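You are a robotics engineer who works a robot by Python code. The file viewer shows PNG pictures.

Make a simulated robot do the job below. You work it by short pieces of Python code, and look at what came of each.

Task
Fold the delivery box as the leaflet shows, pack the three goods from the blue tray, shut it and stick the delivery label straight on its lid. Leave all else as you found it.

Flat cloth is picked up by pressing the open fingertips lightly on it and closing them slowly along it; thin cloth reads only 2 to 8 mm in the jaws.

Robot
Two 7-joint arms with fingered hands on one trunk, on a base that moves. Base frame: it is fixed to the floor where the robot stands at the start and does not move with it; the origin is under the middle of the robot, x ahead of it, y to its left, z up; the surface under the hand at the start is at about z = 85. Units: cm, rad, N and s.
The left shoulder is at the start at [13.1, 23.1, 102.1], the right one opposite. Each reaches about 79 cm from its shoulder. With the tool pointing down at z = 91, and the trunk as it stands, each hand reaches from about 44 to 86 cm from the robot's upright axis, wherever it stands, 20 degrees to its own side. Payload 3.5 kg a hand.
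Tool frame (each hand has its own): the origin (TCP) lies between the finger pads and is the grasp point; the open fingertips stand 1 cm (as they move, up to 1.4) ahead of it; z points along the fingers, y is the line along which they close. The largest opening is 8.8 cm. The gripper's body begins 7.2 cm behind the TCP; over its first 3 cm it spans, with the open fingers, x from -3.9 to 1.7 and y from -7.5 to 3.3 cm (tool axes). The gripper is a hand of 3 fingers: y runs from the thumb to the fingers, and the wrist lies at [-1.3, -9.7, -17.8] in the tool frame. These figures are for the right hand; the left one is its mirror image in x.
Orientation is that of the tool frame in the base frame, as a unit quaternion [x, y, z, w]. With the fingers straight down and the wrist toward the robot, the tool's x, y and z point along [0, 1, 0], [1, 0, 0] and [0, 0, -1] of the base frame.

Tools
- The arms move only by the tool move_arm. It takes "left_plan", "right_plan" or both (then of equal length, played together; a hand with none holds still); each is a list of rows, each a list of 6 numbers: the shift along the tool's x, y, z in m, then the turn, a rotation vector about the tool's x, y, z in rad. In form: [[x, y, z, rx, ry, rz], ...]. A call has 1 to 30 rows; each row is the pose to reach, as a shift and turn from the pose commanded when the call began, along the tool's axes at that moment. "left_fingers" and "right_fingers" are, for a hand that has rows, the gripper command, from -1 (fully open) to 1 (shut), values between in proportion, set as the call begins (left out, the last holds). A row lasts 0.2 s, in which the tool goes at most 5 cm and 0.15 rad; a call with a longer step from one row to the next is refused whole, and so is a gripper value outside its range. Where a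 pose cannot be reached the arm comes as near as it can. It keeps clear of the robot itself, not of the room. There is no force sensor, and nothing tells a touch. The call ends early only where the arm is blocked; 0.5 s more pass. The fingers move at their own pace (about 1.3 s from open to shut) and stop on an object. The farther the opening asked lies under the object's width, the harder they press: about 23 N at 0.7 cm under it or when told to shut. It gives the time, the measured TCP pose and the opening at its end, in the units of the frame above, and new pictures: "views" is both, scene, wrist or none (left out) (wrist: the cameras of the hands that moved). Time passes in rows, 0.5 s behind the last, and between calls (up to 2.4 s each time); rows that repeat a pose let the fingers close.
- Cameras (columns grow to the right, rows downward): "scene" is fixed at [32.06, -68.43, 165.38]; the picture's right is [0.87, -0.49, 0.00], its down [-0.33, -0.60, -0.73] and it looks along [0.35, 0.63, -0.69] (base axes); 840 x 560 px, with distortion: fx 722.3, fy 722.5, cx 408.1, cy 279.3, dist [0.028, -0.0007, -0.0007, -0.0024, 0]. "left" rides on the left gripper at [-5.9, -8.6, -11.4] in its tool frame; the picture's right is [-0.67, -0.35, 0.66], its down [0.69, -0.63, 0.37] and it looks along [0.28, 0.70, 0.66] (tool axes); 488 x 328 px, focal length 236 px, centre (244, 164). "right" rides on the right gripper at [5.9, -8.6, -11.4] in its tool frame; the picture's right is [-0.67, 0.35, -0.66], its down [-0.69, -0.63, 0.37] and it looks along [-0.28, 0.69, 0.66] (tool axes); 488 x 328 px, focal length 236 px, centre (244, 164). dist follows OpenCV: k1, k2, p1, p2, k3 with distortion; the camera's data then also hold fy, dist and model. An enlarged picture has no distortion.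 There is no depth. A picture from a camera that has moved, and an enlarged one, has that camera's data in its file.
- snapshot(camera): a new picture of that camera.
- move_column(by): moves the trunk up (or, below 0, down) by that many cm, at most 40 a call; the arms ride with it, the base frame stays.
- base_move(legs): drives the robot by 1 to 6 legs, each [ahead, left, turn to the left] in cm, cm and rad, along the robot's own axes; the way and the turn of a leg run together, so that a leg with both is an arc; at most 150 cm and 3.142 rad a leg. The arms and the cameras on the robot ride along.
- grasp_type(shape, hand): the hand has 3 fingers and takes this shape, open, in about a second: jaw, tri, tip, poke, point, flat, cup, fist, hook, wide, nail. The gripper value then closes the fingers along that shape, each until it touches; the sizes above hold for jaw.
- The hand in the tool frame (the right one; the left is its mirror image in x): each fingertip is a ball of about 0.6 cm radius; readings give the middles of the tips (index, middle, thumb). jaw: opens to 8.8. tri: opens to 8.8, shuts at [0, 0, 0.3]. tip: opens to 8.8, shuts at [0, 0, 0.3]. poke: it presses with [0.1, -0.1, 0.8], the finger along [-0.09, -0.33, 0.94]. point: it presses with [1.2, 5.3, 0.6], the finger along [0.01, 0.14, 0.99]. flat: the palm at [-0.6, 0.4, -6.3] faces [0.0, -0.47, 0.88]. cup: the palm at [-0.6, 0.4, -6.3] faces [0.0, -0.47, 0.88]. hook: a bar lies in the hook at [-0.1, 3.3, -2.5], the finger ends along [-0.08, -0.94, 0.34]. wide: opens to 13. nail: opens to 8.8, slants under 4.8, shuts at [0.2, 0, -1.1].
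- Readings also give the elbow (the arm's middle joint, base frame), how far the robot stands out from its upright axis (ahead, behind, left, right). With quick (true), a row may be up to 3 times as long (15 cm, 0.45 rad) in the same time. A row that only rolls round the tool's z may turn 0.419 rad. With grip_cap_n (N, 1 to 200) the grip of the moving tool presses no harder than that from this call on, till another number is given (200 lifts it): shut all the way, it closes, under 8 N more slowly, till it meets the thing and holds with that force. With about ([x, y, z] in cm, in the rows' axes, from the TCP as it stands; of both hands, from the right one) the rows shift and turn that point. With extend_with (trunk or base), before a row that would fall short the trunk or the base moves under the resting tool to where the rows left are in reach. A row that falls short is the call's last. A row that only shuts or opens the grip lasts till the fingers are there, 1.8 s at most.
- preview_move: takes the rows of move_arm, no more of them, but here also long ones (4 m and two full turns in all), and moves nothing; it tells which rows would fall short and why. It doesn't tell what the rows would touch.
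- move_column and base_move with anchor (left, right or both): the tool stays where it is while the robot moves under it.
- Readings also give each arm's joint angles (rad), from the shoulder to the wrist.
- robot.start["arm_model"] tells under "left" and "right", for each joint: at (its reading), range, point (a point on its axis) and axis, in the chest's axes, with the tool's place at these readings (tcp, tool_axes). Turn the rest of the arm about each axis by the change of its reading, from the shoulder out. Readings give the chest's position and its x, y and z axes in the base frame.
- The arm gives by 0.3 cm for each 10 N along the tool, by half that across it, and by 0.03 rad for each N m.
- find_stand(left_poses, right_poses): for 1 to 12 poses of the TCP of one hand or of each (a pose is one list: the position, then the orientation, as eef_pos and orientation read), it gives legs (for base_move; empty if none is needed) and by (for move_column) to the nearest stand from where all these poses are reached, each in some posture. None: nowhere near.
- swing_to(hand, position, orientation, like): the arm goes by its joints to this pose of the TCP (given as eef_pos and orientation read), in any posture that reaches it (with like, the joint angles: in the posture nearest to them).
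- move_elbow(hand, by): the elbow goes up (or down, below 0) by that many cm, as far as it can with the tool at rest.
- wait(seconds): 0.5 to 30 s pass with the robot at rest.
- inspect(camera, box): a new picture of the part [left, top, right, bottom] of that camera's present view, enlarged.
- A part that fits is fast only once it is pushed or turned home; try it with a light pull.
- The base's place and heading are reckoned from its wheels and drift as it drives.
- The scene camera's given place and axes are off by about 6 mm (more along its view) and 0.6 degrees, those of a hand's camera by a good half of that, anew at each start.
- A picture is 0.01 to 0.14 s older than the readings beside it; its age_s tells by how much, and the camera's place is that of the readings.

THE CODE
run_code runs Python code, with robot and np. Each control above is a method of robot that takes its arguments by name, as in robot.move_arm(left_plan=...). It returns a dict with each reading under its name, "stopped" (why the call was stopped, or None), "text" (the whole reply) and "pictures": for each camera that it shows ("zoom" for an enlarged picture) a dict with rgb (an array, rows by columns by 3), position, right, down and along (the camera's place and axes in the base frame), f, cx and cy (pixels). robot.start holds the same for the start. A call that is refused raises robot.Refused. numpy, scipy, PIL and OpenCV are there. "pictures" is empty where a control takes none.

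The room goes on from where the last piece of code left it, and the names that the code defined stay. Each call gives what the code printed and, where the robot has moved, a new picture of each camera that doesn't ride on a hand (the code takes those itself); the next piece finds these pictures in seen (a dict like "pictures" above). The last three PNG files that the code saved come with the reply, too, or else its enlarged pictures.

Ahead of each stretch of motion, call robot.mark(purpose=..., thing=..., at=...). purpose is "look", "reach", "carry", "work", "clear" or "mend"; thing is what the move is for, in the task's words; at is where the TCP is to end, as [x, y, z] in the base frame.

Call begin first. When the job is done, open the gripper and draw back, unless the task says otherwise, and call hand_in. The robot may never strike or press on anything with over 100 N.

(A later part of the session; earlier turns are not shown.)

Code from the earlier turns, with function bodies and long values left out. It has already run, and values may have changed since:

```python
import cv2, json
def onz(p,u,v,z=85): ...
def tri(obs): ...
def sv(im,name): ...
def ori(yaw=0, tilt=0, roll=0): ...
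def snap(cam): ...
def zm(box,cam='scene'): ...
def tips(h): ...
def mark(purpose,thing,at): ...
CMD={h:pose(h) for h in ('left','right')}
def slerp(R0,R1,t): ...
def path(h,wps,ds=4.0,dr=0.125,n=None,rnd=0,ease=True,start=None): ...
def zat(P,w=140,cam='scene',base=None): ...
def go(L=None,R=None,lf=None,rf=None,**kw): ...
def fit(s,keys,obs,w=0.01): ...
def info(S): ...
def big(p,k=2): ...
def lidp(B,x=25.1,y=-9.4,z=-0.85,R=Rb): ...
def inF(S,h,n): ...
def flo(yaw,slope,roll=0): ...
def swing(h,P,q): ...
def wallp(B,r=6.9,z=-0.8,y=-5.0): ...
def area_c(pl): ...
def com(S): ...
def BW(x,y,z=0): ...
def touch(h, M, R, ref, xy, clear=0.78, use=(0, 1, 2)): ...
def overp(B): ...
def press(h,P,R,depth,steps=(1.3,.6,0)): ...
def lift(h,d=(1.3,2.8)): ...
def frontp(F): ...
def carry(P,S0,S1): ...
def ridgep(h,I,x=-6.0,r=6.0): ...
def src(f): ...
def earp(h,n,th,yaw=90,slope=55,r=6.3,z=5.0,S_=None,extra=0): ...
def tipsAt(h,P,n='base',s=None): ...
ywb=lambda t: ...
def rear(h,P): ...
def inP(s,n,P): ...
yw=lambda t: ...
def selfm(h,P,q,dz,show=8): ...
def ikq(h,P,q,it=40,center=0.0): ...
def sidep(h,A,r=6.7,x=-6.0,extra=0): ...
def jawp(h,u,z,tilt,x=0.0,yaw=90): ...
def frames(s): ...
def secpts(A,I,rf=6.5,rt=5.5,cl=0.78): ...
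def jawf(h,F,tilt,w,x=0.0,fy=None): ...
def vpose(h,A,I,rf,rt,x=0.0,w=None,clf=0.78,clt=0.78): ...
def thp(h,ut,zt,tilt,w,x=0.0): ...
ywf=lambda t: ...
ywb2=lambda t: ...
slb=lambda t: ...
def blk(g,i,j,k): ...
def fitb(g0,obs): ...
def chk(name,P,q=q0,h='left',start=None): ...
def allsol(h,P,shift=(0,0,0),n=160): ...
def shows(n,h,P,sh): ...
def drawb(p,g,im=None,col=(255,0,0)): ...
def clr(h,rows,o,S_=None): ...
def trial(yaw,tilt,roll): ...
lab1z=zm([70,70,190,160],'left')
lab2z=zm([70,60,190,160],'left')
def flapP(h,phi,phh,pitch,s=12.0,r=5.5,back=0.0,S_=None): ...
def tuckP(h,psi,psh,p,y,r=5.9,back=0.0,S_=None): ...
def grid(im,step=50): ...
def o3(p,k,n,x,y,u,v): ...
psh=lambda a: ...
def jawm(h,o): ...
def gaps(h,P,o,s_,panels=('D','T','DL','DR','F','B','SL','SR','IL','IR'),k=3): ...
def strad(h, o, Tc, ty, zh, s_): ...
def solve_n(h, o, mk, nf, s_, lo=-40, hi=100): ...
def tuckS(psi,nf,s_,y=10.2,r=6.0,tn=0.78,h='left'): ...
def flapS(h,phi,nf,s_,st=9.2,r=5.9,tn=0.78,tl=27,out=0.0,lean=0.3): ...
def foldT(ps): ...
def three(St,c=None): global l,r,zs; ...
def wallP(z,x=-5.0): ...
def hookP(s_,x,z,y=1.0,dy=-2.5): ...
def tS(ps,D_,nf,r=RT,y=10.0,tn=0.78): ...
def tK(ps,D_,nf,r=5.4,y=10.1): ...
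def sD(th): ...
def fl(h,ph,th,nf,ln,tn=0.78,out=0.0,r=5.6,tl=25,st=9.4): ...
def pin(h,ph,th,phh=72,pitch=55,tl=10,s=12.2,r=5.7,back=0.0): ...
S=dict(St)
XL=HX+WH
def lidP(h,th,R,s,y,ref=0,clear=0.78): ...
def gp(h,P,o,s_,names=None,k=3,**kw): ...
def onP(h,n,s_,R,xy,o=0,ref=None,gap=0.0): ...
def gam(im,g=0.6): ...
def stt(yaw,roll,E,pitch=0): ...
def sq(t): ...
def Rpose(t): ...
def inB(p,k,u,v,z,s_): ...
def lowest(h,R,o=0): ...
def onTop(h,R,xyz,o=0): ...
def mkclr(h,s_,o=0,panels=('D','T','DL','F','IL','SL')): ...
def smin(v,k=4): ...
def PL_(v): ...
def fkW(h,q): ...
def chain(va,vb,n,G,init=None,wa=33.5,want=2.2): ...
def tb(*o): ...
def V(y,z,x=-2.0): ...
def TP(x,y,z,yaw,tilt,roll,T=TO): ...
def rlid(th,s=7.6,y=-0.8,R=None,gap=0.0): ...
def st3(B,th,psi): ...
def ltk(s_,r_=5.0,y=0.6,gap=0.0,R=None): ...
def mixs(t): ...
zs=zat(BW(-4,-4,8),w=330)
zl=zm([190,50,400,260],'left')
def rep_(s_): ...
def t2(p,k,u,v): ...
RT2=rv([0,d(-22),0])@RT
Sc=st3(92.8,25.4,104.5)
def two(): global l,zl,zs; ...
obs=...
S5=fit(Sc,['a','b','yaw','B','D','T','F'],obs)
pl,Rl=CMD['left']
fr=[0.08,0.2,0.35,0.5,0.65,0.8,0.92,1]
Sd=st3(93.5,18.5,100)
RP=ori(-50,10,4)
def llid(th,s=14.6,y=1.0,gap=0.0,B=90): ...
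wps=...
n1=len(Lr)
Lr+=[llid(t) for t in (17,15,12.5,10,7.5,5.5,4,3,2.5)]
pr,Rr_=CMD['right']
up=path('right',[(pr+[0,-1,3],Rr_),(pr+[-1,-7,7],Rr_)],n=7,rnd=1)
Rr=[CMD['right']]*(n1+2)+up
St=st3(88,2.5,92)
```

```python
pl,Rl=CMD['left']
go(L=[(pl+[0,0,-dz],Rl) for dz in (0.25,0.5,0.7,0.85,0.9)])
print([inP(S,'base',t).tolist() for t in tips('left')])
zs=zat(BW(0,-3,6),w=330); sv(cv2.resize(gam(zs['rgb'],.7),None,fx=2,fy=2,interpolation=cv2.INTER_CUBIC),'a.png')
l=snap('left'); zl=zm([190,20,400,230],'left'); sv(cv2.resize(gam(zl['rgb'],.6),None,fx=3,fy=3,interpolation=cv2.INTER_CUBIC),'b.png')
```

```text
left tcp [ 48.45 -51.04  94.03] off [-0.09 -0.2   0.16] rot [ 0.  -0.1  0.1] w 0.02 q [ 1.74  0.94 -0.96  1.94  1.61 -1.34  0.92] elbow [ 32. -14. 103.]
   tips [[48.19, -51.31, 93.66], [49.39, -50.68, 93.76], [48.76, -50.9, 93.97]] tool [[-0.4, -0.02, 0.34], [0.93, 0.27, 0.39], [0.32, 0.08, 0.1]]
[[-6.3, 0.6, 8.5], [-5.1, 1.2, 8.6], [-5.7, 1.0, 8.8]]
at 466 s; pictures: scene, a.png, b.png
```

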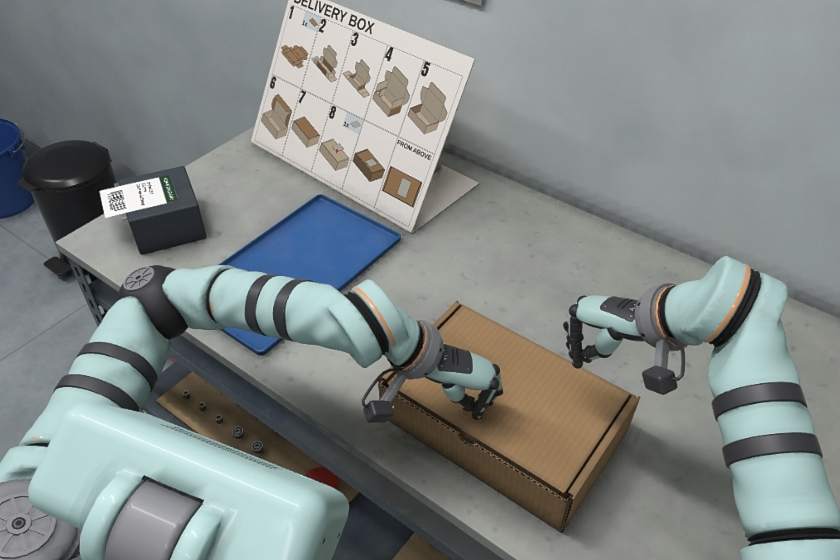

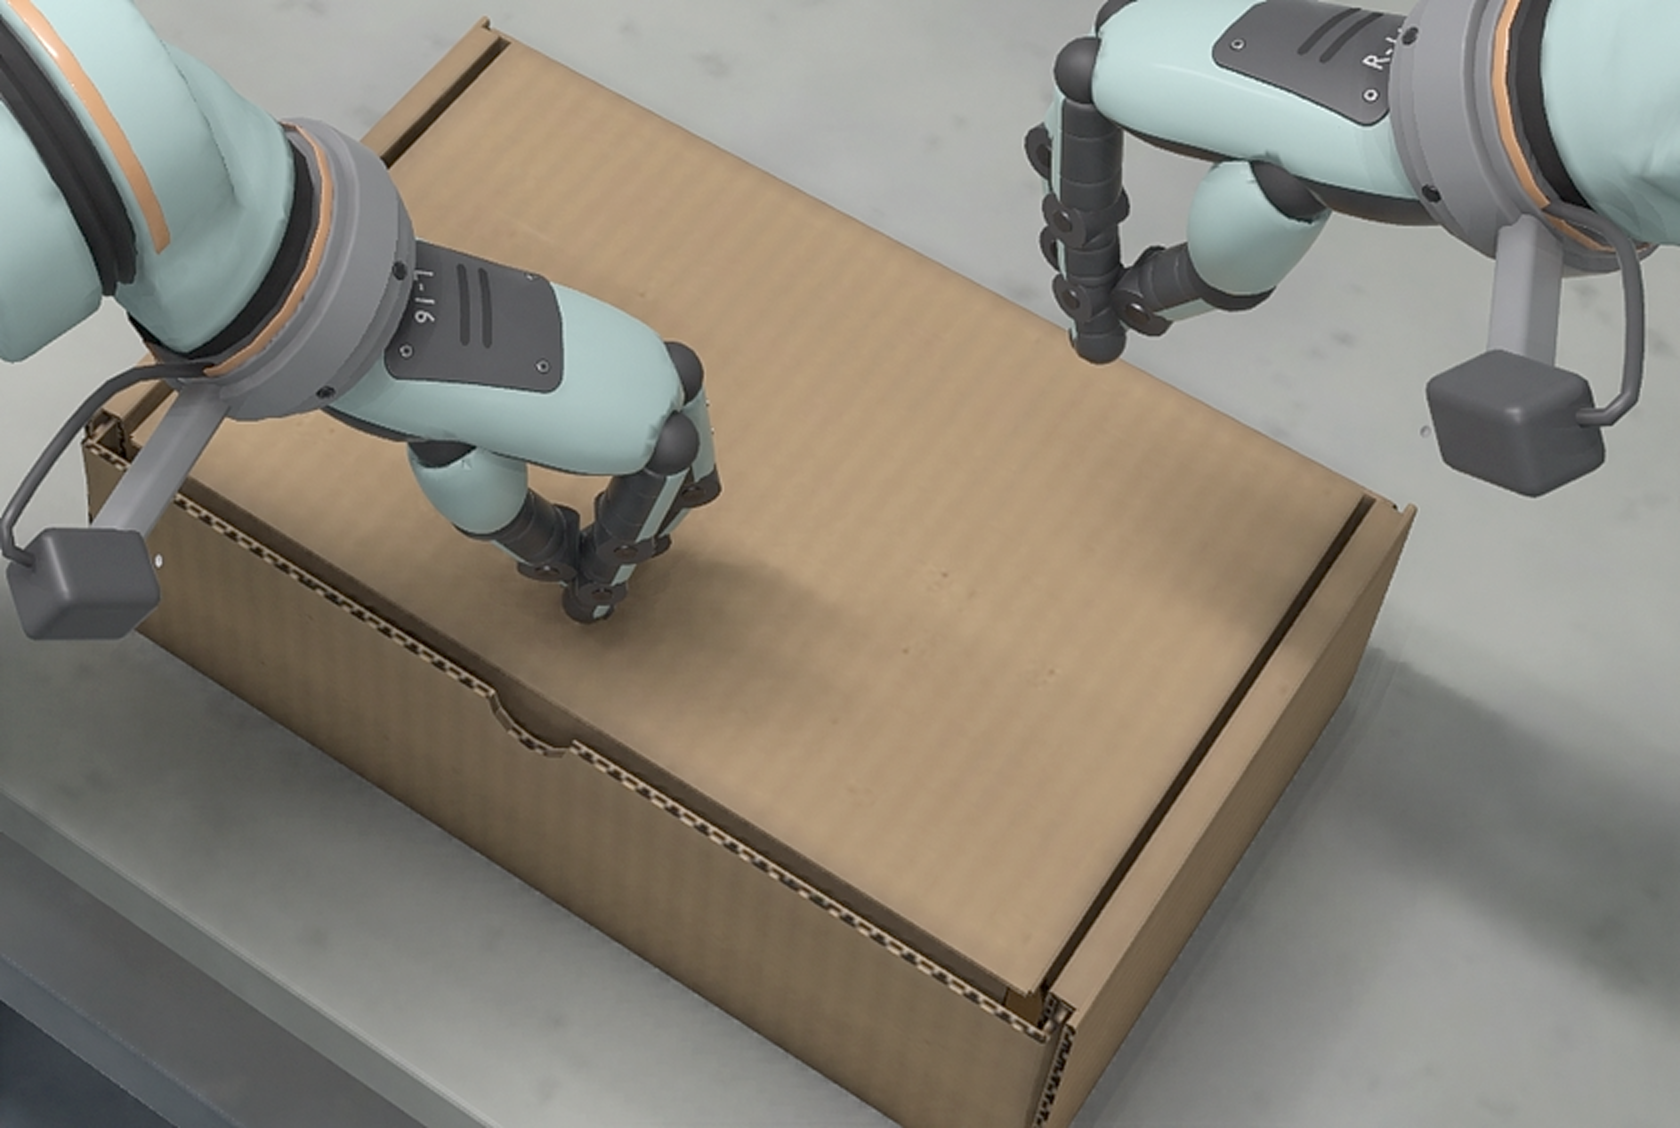

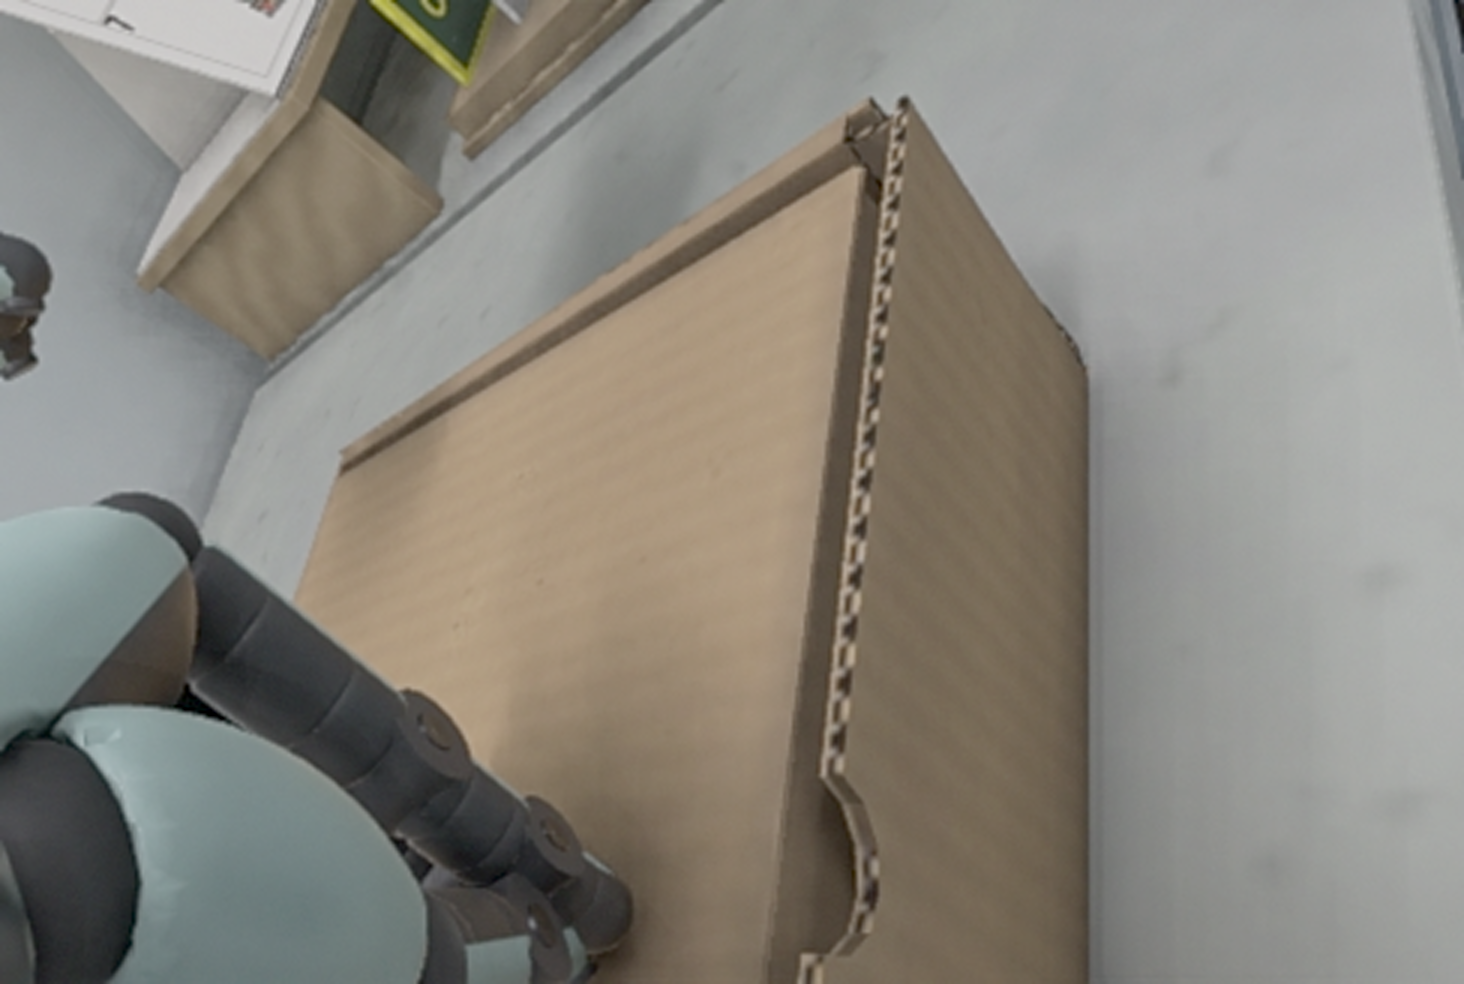

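```python
obs=[o3(zs,2,'SL',8.8,21.65,485,18),o3(zs,2,'F',-16.57,13.35,88,445),o3(zs,2,'SR',8.8,-13.6,1343,710),o3(zs,2,'F',-16.57,-13.35,1050,1038),
o3(zs,2,'D',16.57,-12.55,1367,496),o3(zs,2,'D',16.57,12.55,510,43),o3(zs,2,'D',33.47,-12.55,1032,990),
o3(zl,3,'D',33.47,-12.55,861,168),o3(zl,3,'F',-16.57,-13.35,903,100),o3(zl,3,'SR',-8.8,-13.6,1087,368),o3(zl,3,'D',16.57,-12.55,341,474)]
S6=fit(st3(92,0,90),['a','b','yaw','B','D','F'],obs); rep_(S6)
pl,Rl=CMD['left']
mark('clear','lid of the delivery box',pl+[0,0,3])
go(L=[(pl+[0,0,dz],Rl) for dz in (0.15,0.35,0.6,1.0,1.6,2.4,3.0)])
zs2=zat(BW(0,-3,6),w=330); sv(cv2.resize(gam(zs2['rgb'],.7),None,fx=2,fy=2,interpolation=cv2.INTER_CUBIC),'a.png')
l=snap('left'); zl2=zm([190,20,400,230],'left'); sv(cv2.resize(gam(zl2['rgb'],.6),None,fx=3,fy=3,interpolation=cv2.INTER_CUBIC),'b.png')
```

```text
{'a': 54.28, 'b': -51.84, 'yaw': 0.28, 'B': 91.6, 'D': 89.04, 'F': 86.31} res mm [1.  1.1 4.7 0.5 0.6 1.2 1.5 0.9 0.8 2.2 2.4]
theta -0.6 {'hinge': [8.3, 7.87], 'crease': [-8.6, 7.68], 'tip': [-8.52, 0.6], 'front top': [-9.39, 7.85], 'fb': [-8.88, 0.0], 'bb': [8.52, 0.0]}
left tcp [ 48.36 -51.07  96.89] off [-0.18 -0.23  0.02] rot [0.  0.1 0.1] w 0.02 q [ 1.81  0.95 -0.94  1.9   1.7  -1.38  0.91] elbow [ 32. -15. 104.]
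   tips [[47.98, -51.41, 96.67], [49.48, -50.76, 96.66], [48.64, -51.04, 96.89]] tool [[-0.53, -0.01, 0.19], [1.03, 0.43, 0.38], [0.23, 0.15, 0.04]]
at 469 s; pictures: scene, a.png, b.png
```

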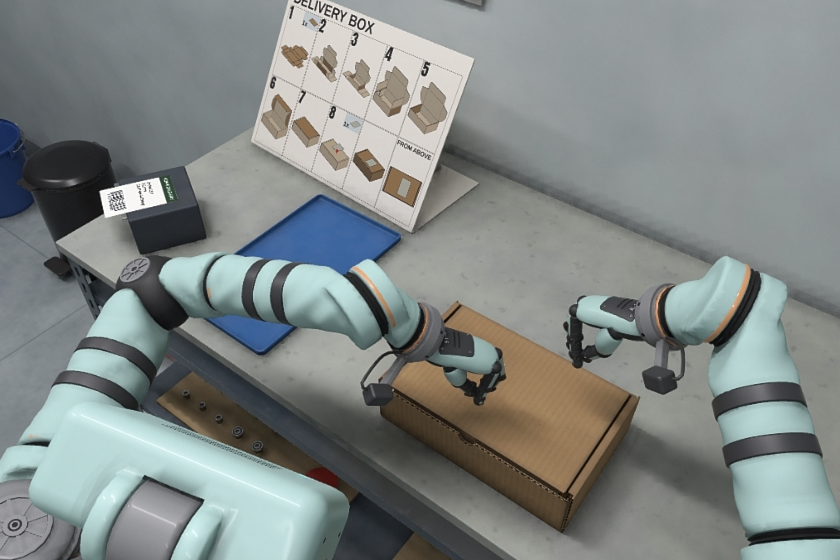

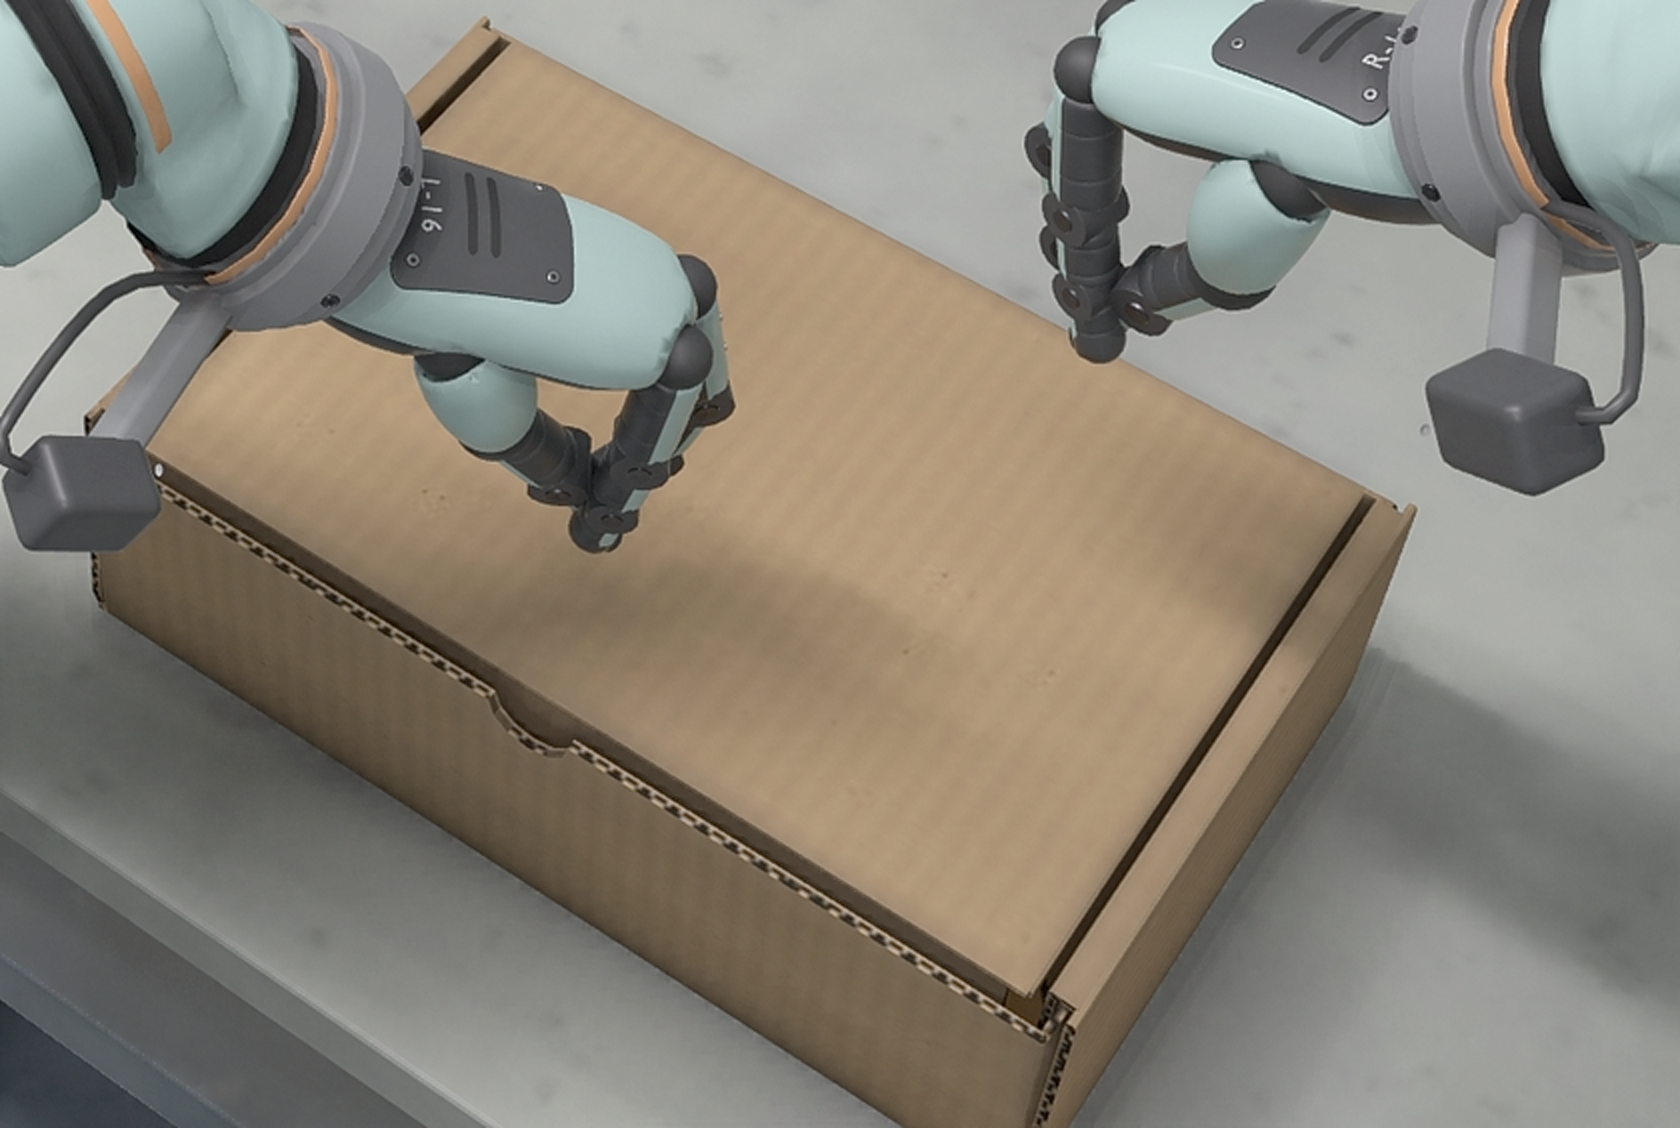

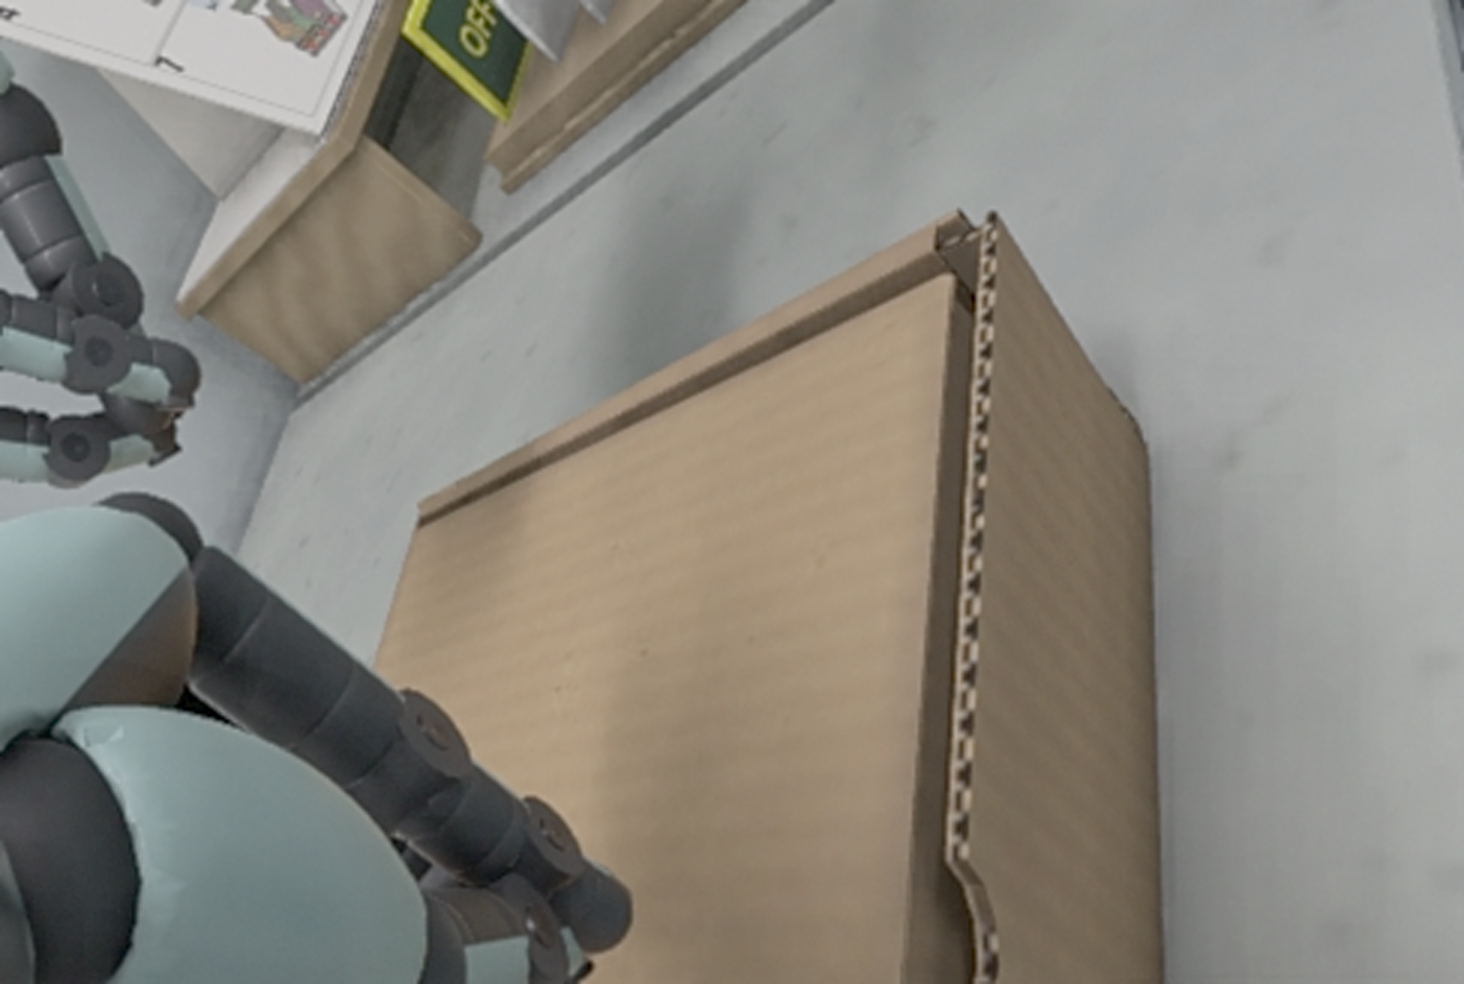

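```python
S.update({k:S6[k] for k in('a','b','yaw','B','D','F')}); S['T']=90; S['DL']=S['DR']=89.5
zz=zm([305,100,440,220]); sv(cv2.resize(zz['rgb'],None,fx=1.8,fy=1.8,interpolation=cv2.INTER_CUBIC),'a.png')
zd=zm([85,155,225,260]); sv(cv2.resize(zd['rgb'],None,fx=2,fy=2,interpolation=cv2.INTER_CUBIC),'b.png')
print([(n,globals()[n]['rgb'].shape,np.round(globals()[n]['position'],1)) for n in('lab1','lab1z','lab2','lab2z')])
sv(np.vstack([cv2.resize(gam(lab1z['rgb'],.8),None,fx=2,fy=2,interpolation=cv2.INTER_CUBIC),cv2.resize(gam(lab2z['rgb'],.8),None,fx=2,fy=2,interpolation=cv2.INTER_CUBIC)]),'c.png')
```

```text
[('lab1', (328, 488, 3), array([ 64.9, -13.9, 102.4])), ('lab1z', (328, 488, 3), array([ 64.9, -13.9, 102.4])), ('lab2', (328, 488, 3), array([ 64.3, -14.5, 101.7])), ('lab2z', (328, 488, 3), array([ 64.3, -14.5, 101.7]))]
at 472 s; pictures: a.png, b.png, c.png
```

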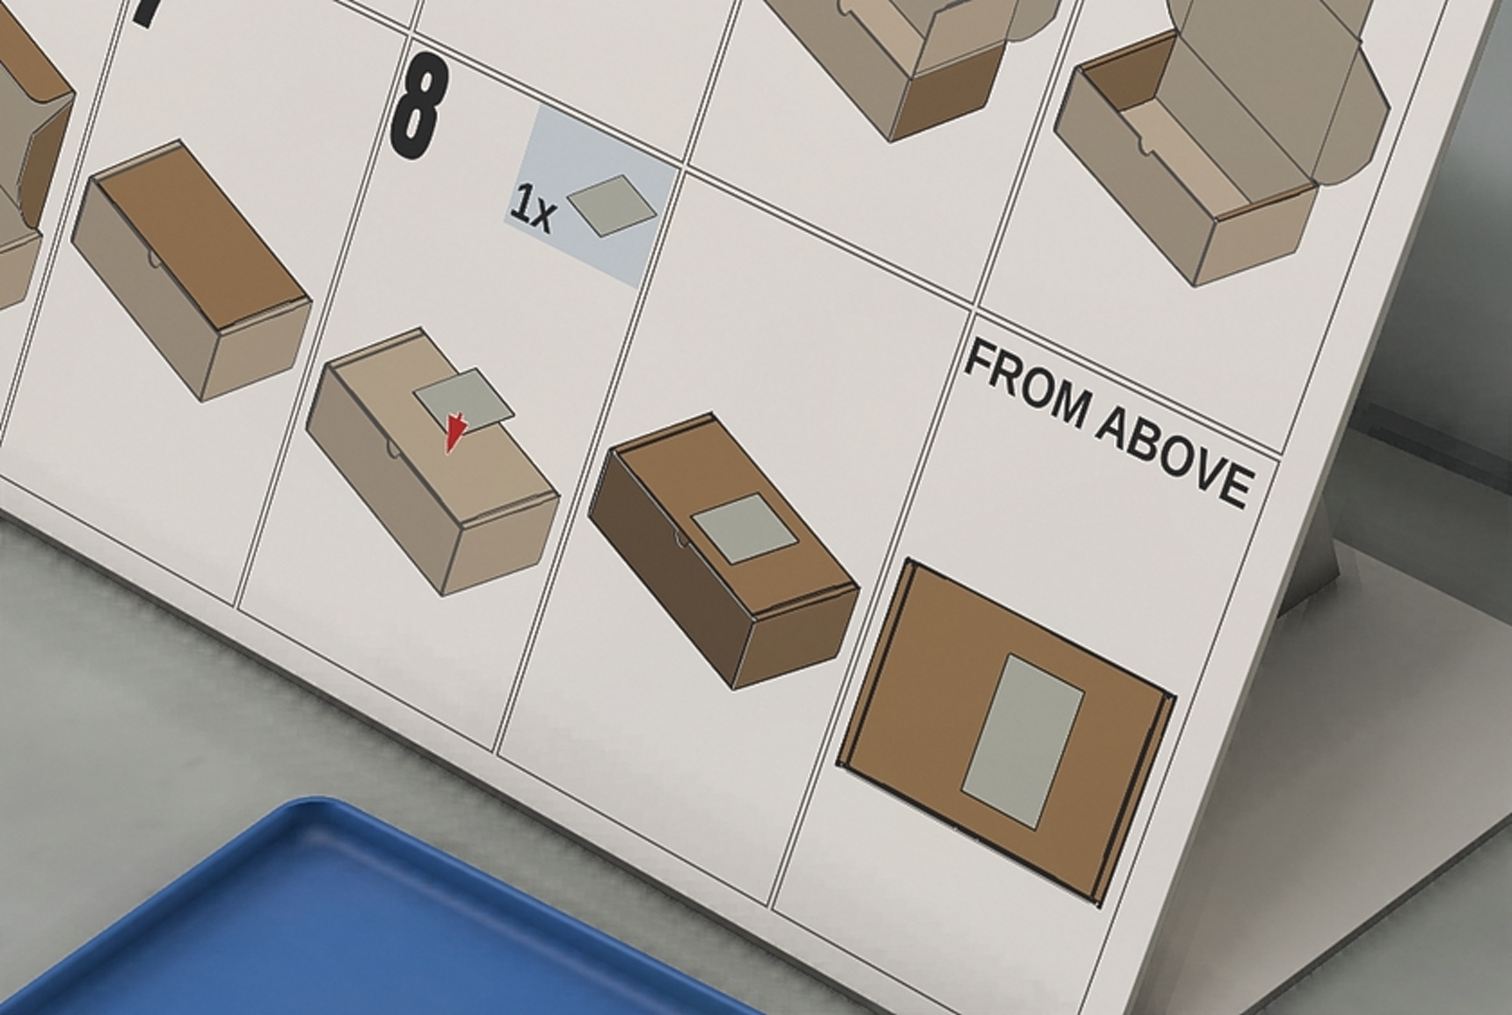

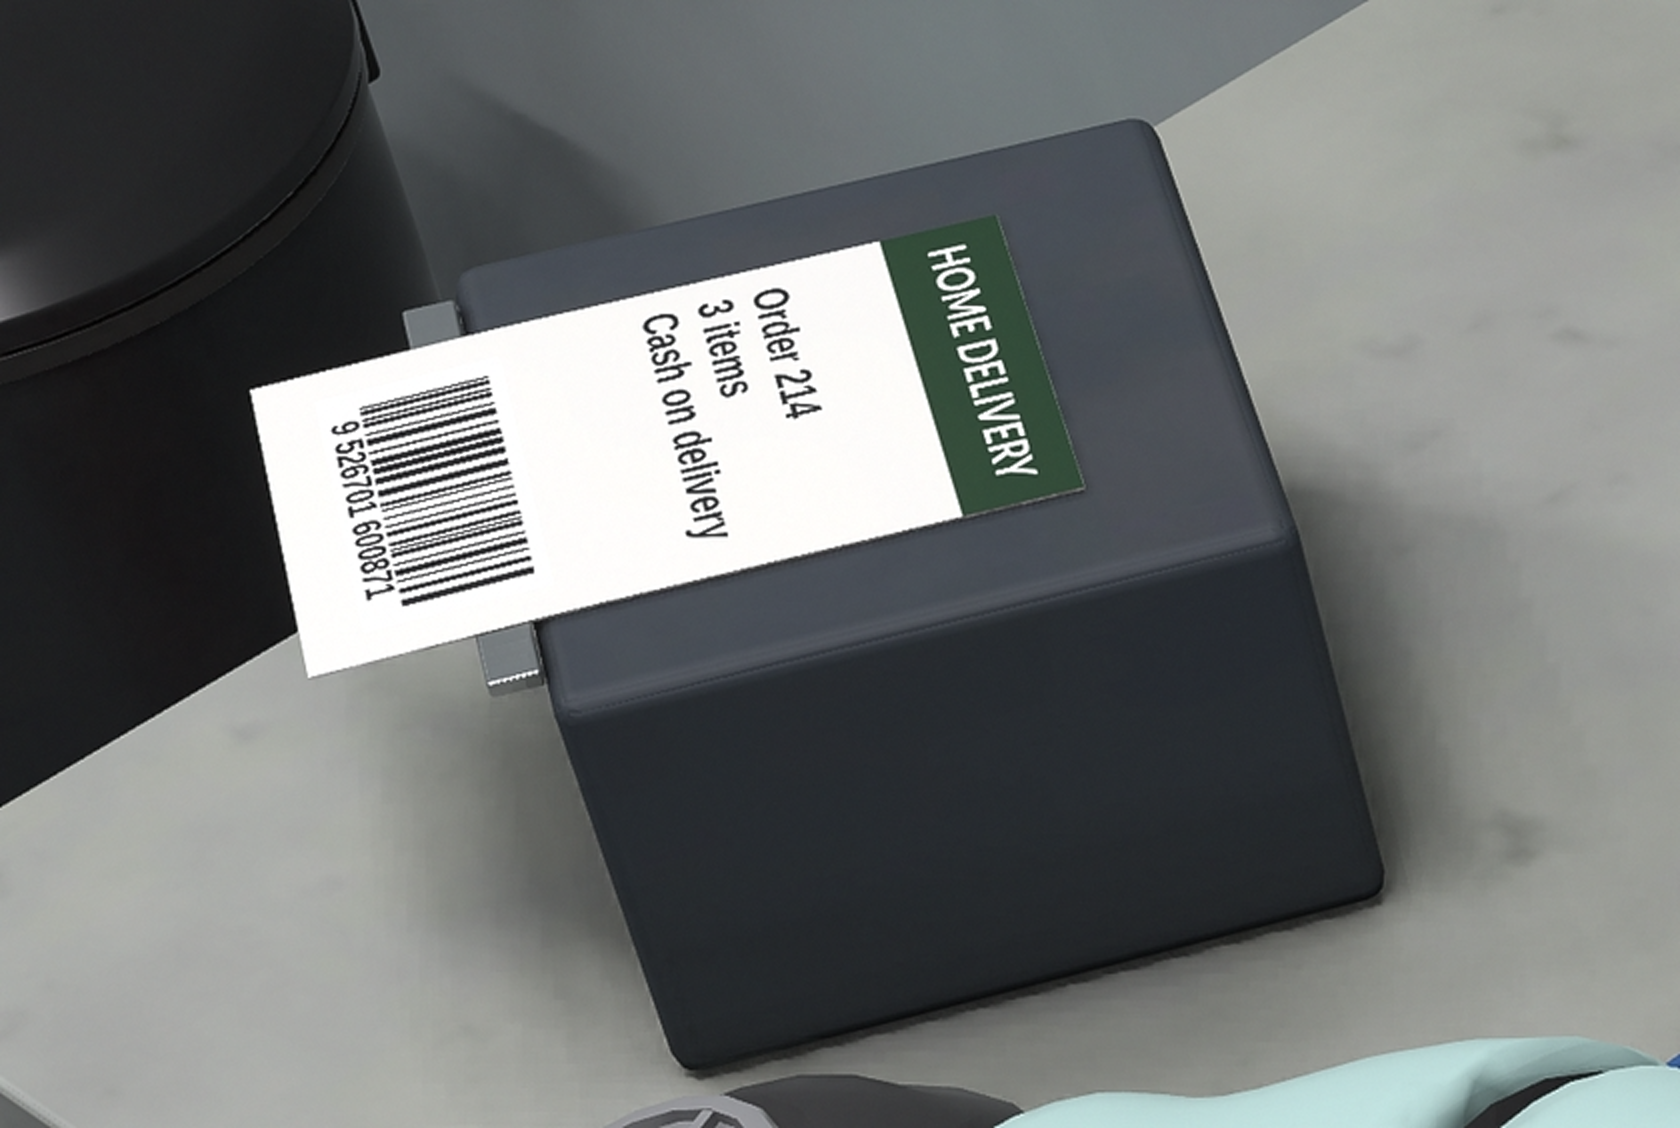

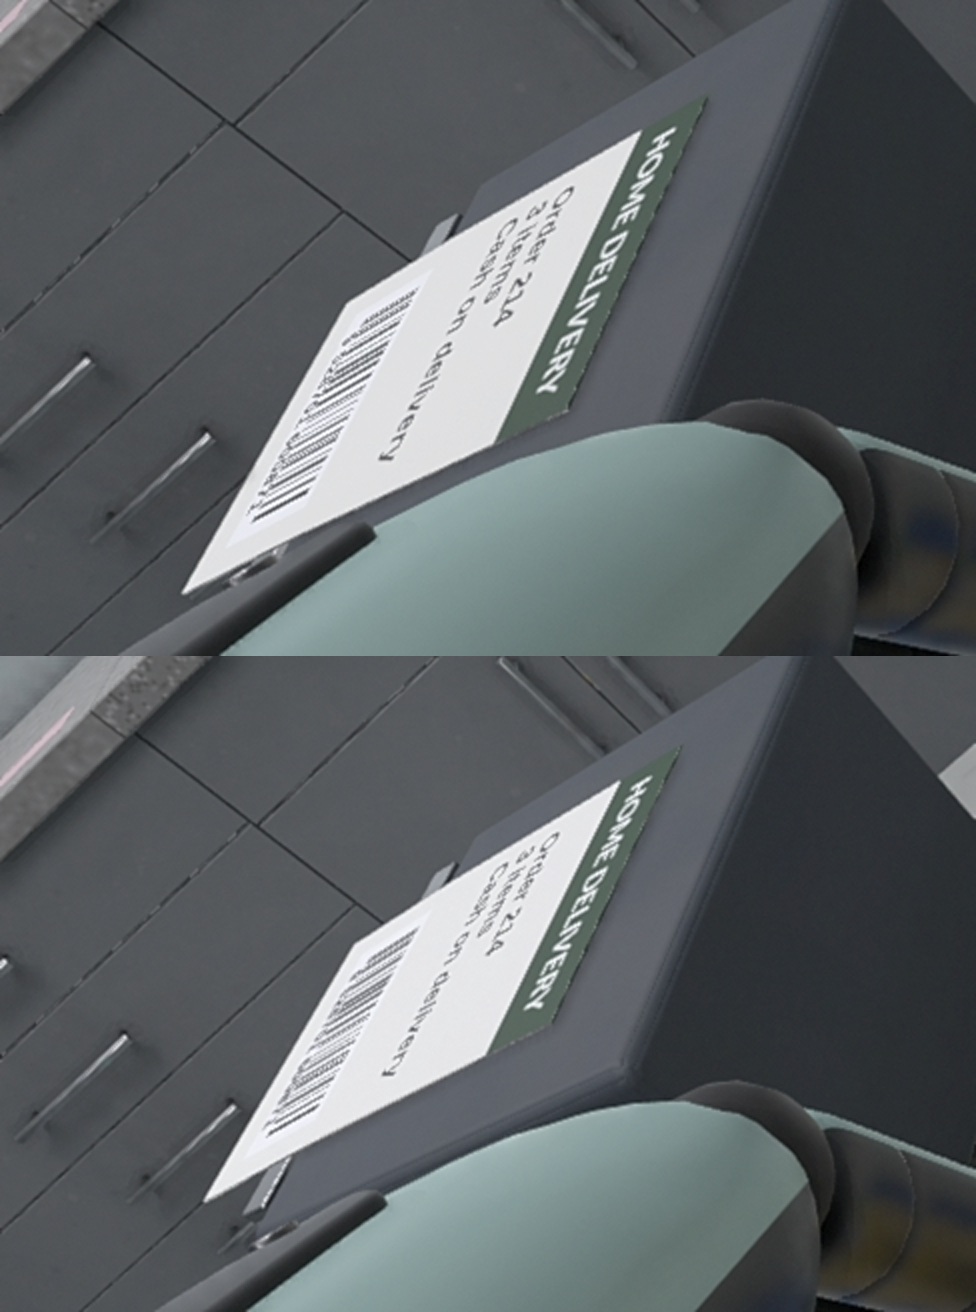

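```python
zz2=zm([375,160,435,215]); im=zz2['rgb']; sv(cv2.resize(im,None,fx=2,fy=2,interpolation=cv2.INTER_CUBIC),'a.png')
bx=np.float32([[908,559],[1176,696],[1100,907],[837,764]]); lb=np.float32([[1010,654],[1084,693],[1035,830],[961,790]])
Hh=cv2.getPerspectiveTransform(bx,np.float32([[8.9,13.75],[8.9,-13.75],[-8.9,-13.75],[-8.9,13.75]]))
q=cv2.perspectiveTransform(lb[None],Hh)[0]; print(np.round(q,2),q.mean(0))
cs=[(251,388),(308,678),(1085,487),(997,215)]; c1=[(345,303),(183,594),(568,410),(708,95)]; c2=[(355,944-656),(205,1203-656),(553,1022-656),(682,745-656)]
LB=[]
for a_,b_,c_ in zip(cs,c1,c2):
    P=tri([t2(zd,2,*a_),t2(lab1z,2,*b_),t2(lab2z,2,*c_)]); P=P[0] if isinstance(P,tuple) else P; LB.append(P); print(np.round(P,2))
LB=np.array(LB); print([round(np.linalg.norm(LB[i]-LB[i-1]),2) for i in range(4)])
for z in (94.6,95,95.4):
    Q=np.array([onz(*t2(zd,2,*a_),z=z) for a_ in cs]); print(z,np.round(Q[:,:2],2).tolist(),[round(np.linalg.norm(Q[i]-Q[i-1]),2) for i in range(4)])
print('disp bottom',onz(*t2(zd,2,685,1072),z=85),onz(*t2(zd,2,1385,893),z=85))
```

```text
[[ 5.81  1.73]
 [ 5.76 -5.87]
 [-5.91 -5.85]
 [-5.9   1.83]] [-0.06 -2.04]
[48.19 23.43 92.6 ]
[44.47 16.85 92.52]
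[54.41 11.23 92.64]
[58.06 17.77 92.68]
[np.float64(11.38), np.float64(7.56), np.float64(11.42), np.float64(7.48)]
94.6 [[47.02, 20.84], [43.33, 14.33], [53.08, 9.0], [56.72, 15.47]] [np.float64(11.09), np.float64(7.48), np.float64(11.11), np.float64(7.42)]
95 [[46.77, 20.3], [43.1, 13.83], [52.8, 8.52], [56.42, 14.95]] [np.float64(11.03), np.float64(7.44), np.float64(11.05), np.float64(7.38)]
95.4 [[46.52, 19.75], [42.87, 13.32], [52.51, 8.05], [56.11, 14.44]] [np.float64(10.97), np.float64(7.39), np.float64(10.99), np.float64(7.34)]
disp bottom [46.541 13.75  85.   ] [55.986  8.432 85.   ]
at 474 s; pictures: a.png
```

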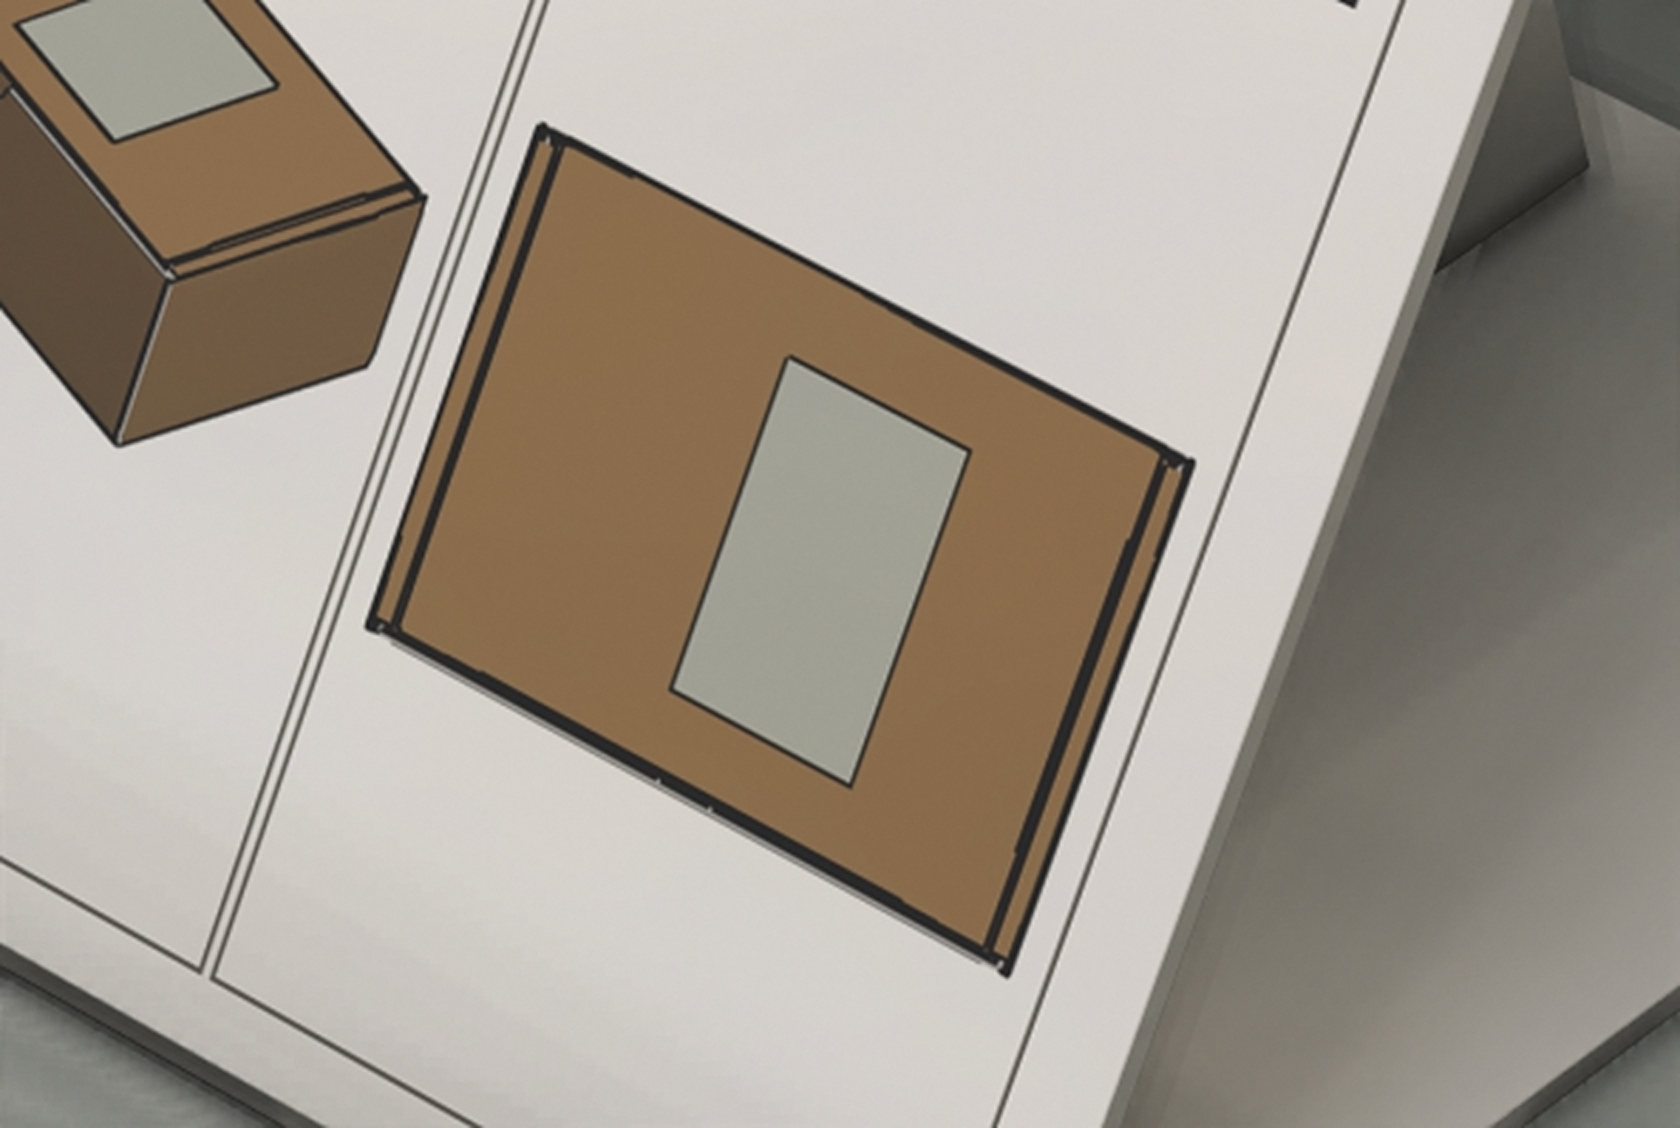

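```python
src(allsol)
E=(LB[0]+LB[1])/2; ul=((LB[2]+LB[3])/2-E); ul[2]=0; ul/=np.linalg.norm(ul); YL=np.degrees(np.arctan2(ul[1],ul[0])); print(E,ul,YL)
Rk=ori(YL,80,0); Pk=(E+1.15*ul-0.3*Rk[:,2],Rk); Pre=(Pk[0]-6*ul,Rk)
Rp=ori(S['yaw'],70,0); Pp=(BW(-4.6,-2,11.5),Rp)
RpR=ori(75,15,0); PR=(BW(3.5,-2,9.5),RpR)
for sh in ((0,13,0),(0,17,0),(-3,16,0)):
    print(sh); shows('pinch','left',Pk,sh); shows('pre','left',Pre,sh); shows('place','left',Pp,sh); shows('R','right',PR,sh)
```

```text
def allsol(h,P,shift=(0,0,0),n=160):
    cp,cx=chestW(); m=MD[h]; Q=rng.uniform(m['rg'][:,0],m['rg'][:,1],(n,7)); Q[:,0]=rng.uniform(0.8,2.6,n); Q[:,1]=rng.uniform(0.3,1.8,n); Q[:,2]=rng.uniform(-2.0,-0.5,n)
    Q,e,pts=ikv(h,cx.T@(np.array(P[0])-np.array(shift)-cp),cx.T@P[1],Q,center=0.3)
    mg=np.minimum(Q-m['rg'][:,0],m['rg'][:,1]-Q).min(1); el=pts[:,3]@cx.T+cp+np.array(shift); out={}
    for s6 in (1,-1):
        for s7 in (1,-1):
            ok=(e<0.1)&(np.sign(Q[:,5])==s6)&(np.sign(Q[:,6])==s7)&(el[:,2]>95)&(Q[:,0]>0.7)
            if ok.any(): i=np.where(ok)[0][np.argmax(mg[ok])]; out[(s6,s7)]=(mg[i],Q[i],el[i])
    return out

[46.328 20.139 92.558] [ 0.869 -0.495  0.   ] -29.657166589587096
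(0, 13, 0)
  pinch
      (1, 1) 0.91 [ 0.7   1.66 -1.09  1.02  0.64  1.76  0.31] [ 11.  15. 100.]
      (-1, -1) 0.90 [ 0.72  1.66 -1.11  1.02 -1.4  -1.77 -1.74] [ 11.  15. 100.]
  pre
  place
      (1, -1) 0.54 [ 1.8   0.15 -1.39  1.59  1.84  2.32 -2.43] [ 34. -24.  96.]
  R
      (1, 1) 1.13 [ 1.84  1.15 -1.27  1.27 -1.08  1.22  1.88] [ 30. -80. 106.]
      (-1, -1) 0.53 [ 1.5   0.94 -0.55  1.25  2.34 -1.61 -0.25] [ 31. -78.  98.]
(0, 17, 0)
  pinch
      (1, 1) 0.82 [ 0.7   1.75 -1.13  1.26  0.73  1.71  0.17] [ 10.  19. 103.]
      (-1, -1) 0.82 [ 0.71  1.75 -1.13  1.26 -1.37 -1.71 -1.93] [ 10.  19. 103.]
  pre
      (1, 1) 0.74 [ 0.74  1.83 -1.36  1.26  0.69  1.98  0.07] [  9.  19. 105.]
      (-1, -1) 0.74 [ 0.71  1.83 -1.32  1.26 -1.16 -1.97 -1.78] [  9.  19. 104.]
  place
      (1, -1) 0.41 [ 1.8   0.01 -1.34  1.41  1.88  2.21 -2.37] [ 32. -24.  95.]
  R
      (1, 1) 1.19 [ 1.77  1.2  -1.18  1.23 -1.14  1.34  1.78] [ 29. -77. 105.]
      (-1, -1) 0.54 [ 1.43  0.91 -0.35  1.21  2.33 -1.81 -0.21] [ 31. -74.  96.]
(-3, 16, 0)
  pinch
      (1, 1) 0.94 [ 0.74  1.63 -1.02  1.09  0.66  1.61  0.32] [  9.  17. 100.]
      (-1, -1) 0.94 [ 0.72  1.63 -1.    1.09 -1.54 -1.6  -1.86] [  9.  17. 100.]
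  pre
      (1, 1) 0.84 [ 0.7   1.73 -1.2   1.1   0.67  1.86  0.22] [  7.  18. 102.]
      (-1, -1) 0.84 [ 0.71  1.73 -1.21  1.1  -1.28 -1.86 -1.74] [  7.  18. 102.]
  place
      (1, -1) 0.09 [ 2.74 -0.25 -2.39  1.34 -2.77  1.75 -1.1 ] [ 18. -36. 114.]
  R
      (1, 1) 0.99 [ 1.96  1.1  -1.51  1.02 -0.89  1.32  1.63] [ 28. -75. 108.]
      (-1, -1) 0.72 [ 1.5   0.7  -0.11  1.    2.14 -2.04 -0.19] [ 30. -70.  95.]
at 474 s; pictures: none, as the robot has not moved
```

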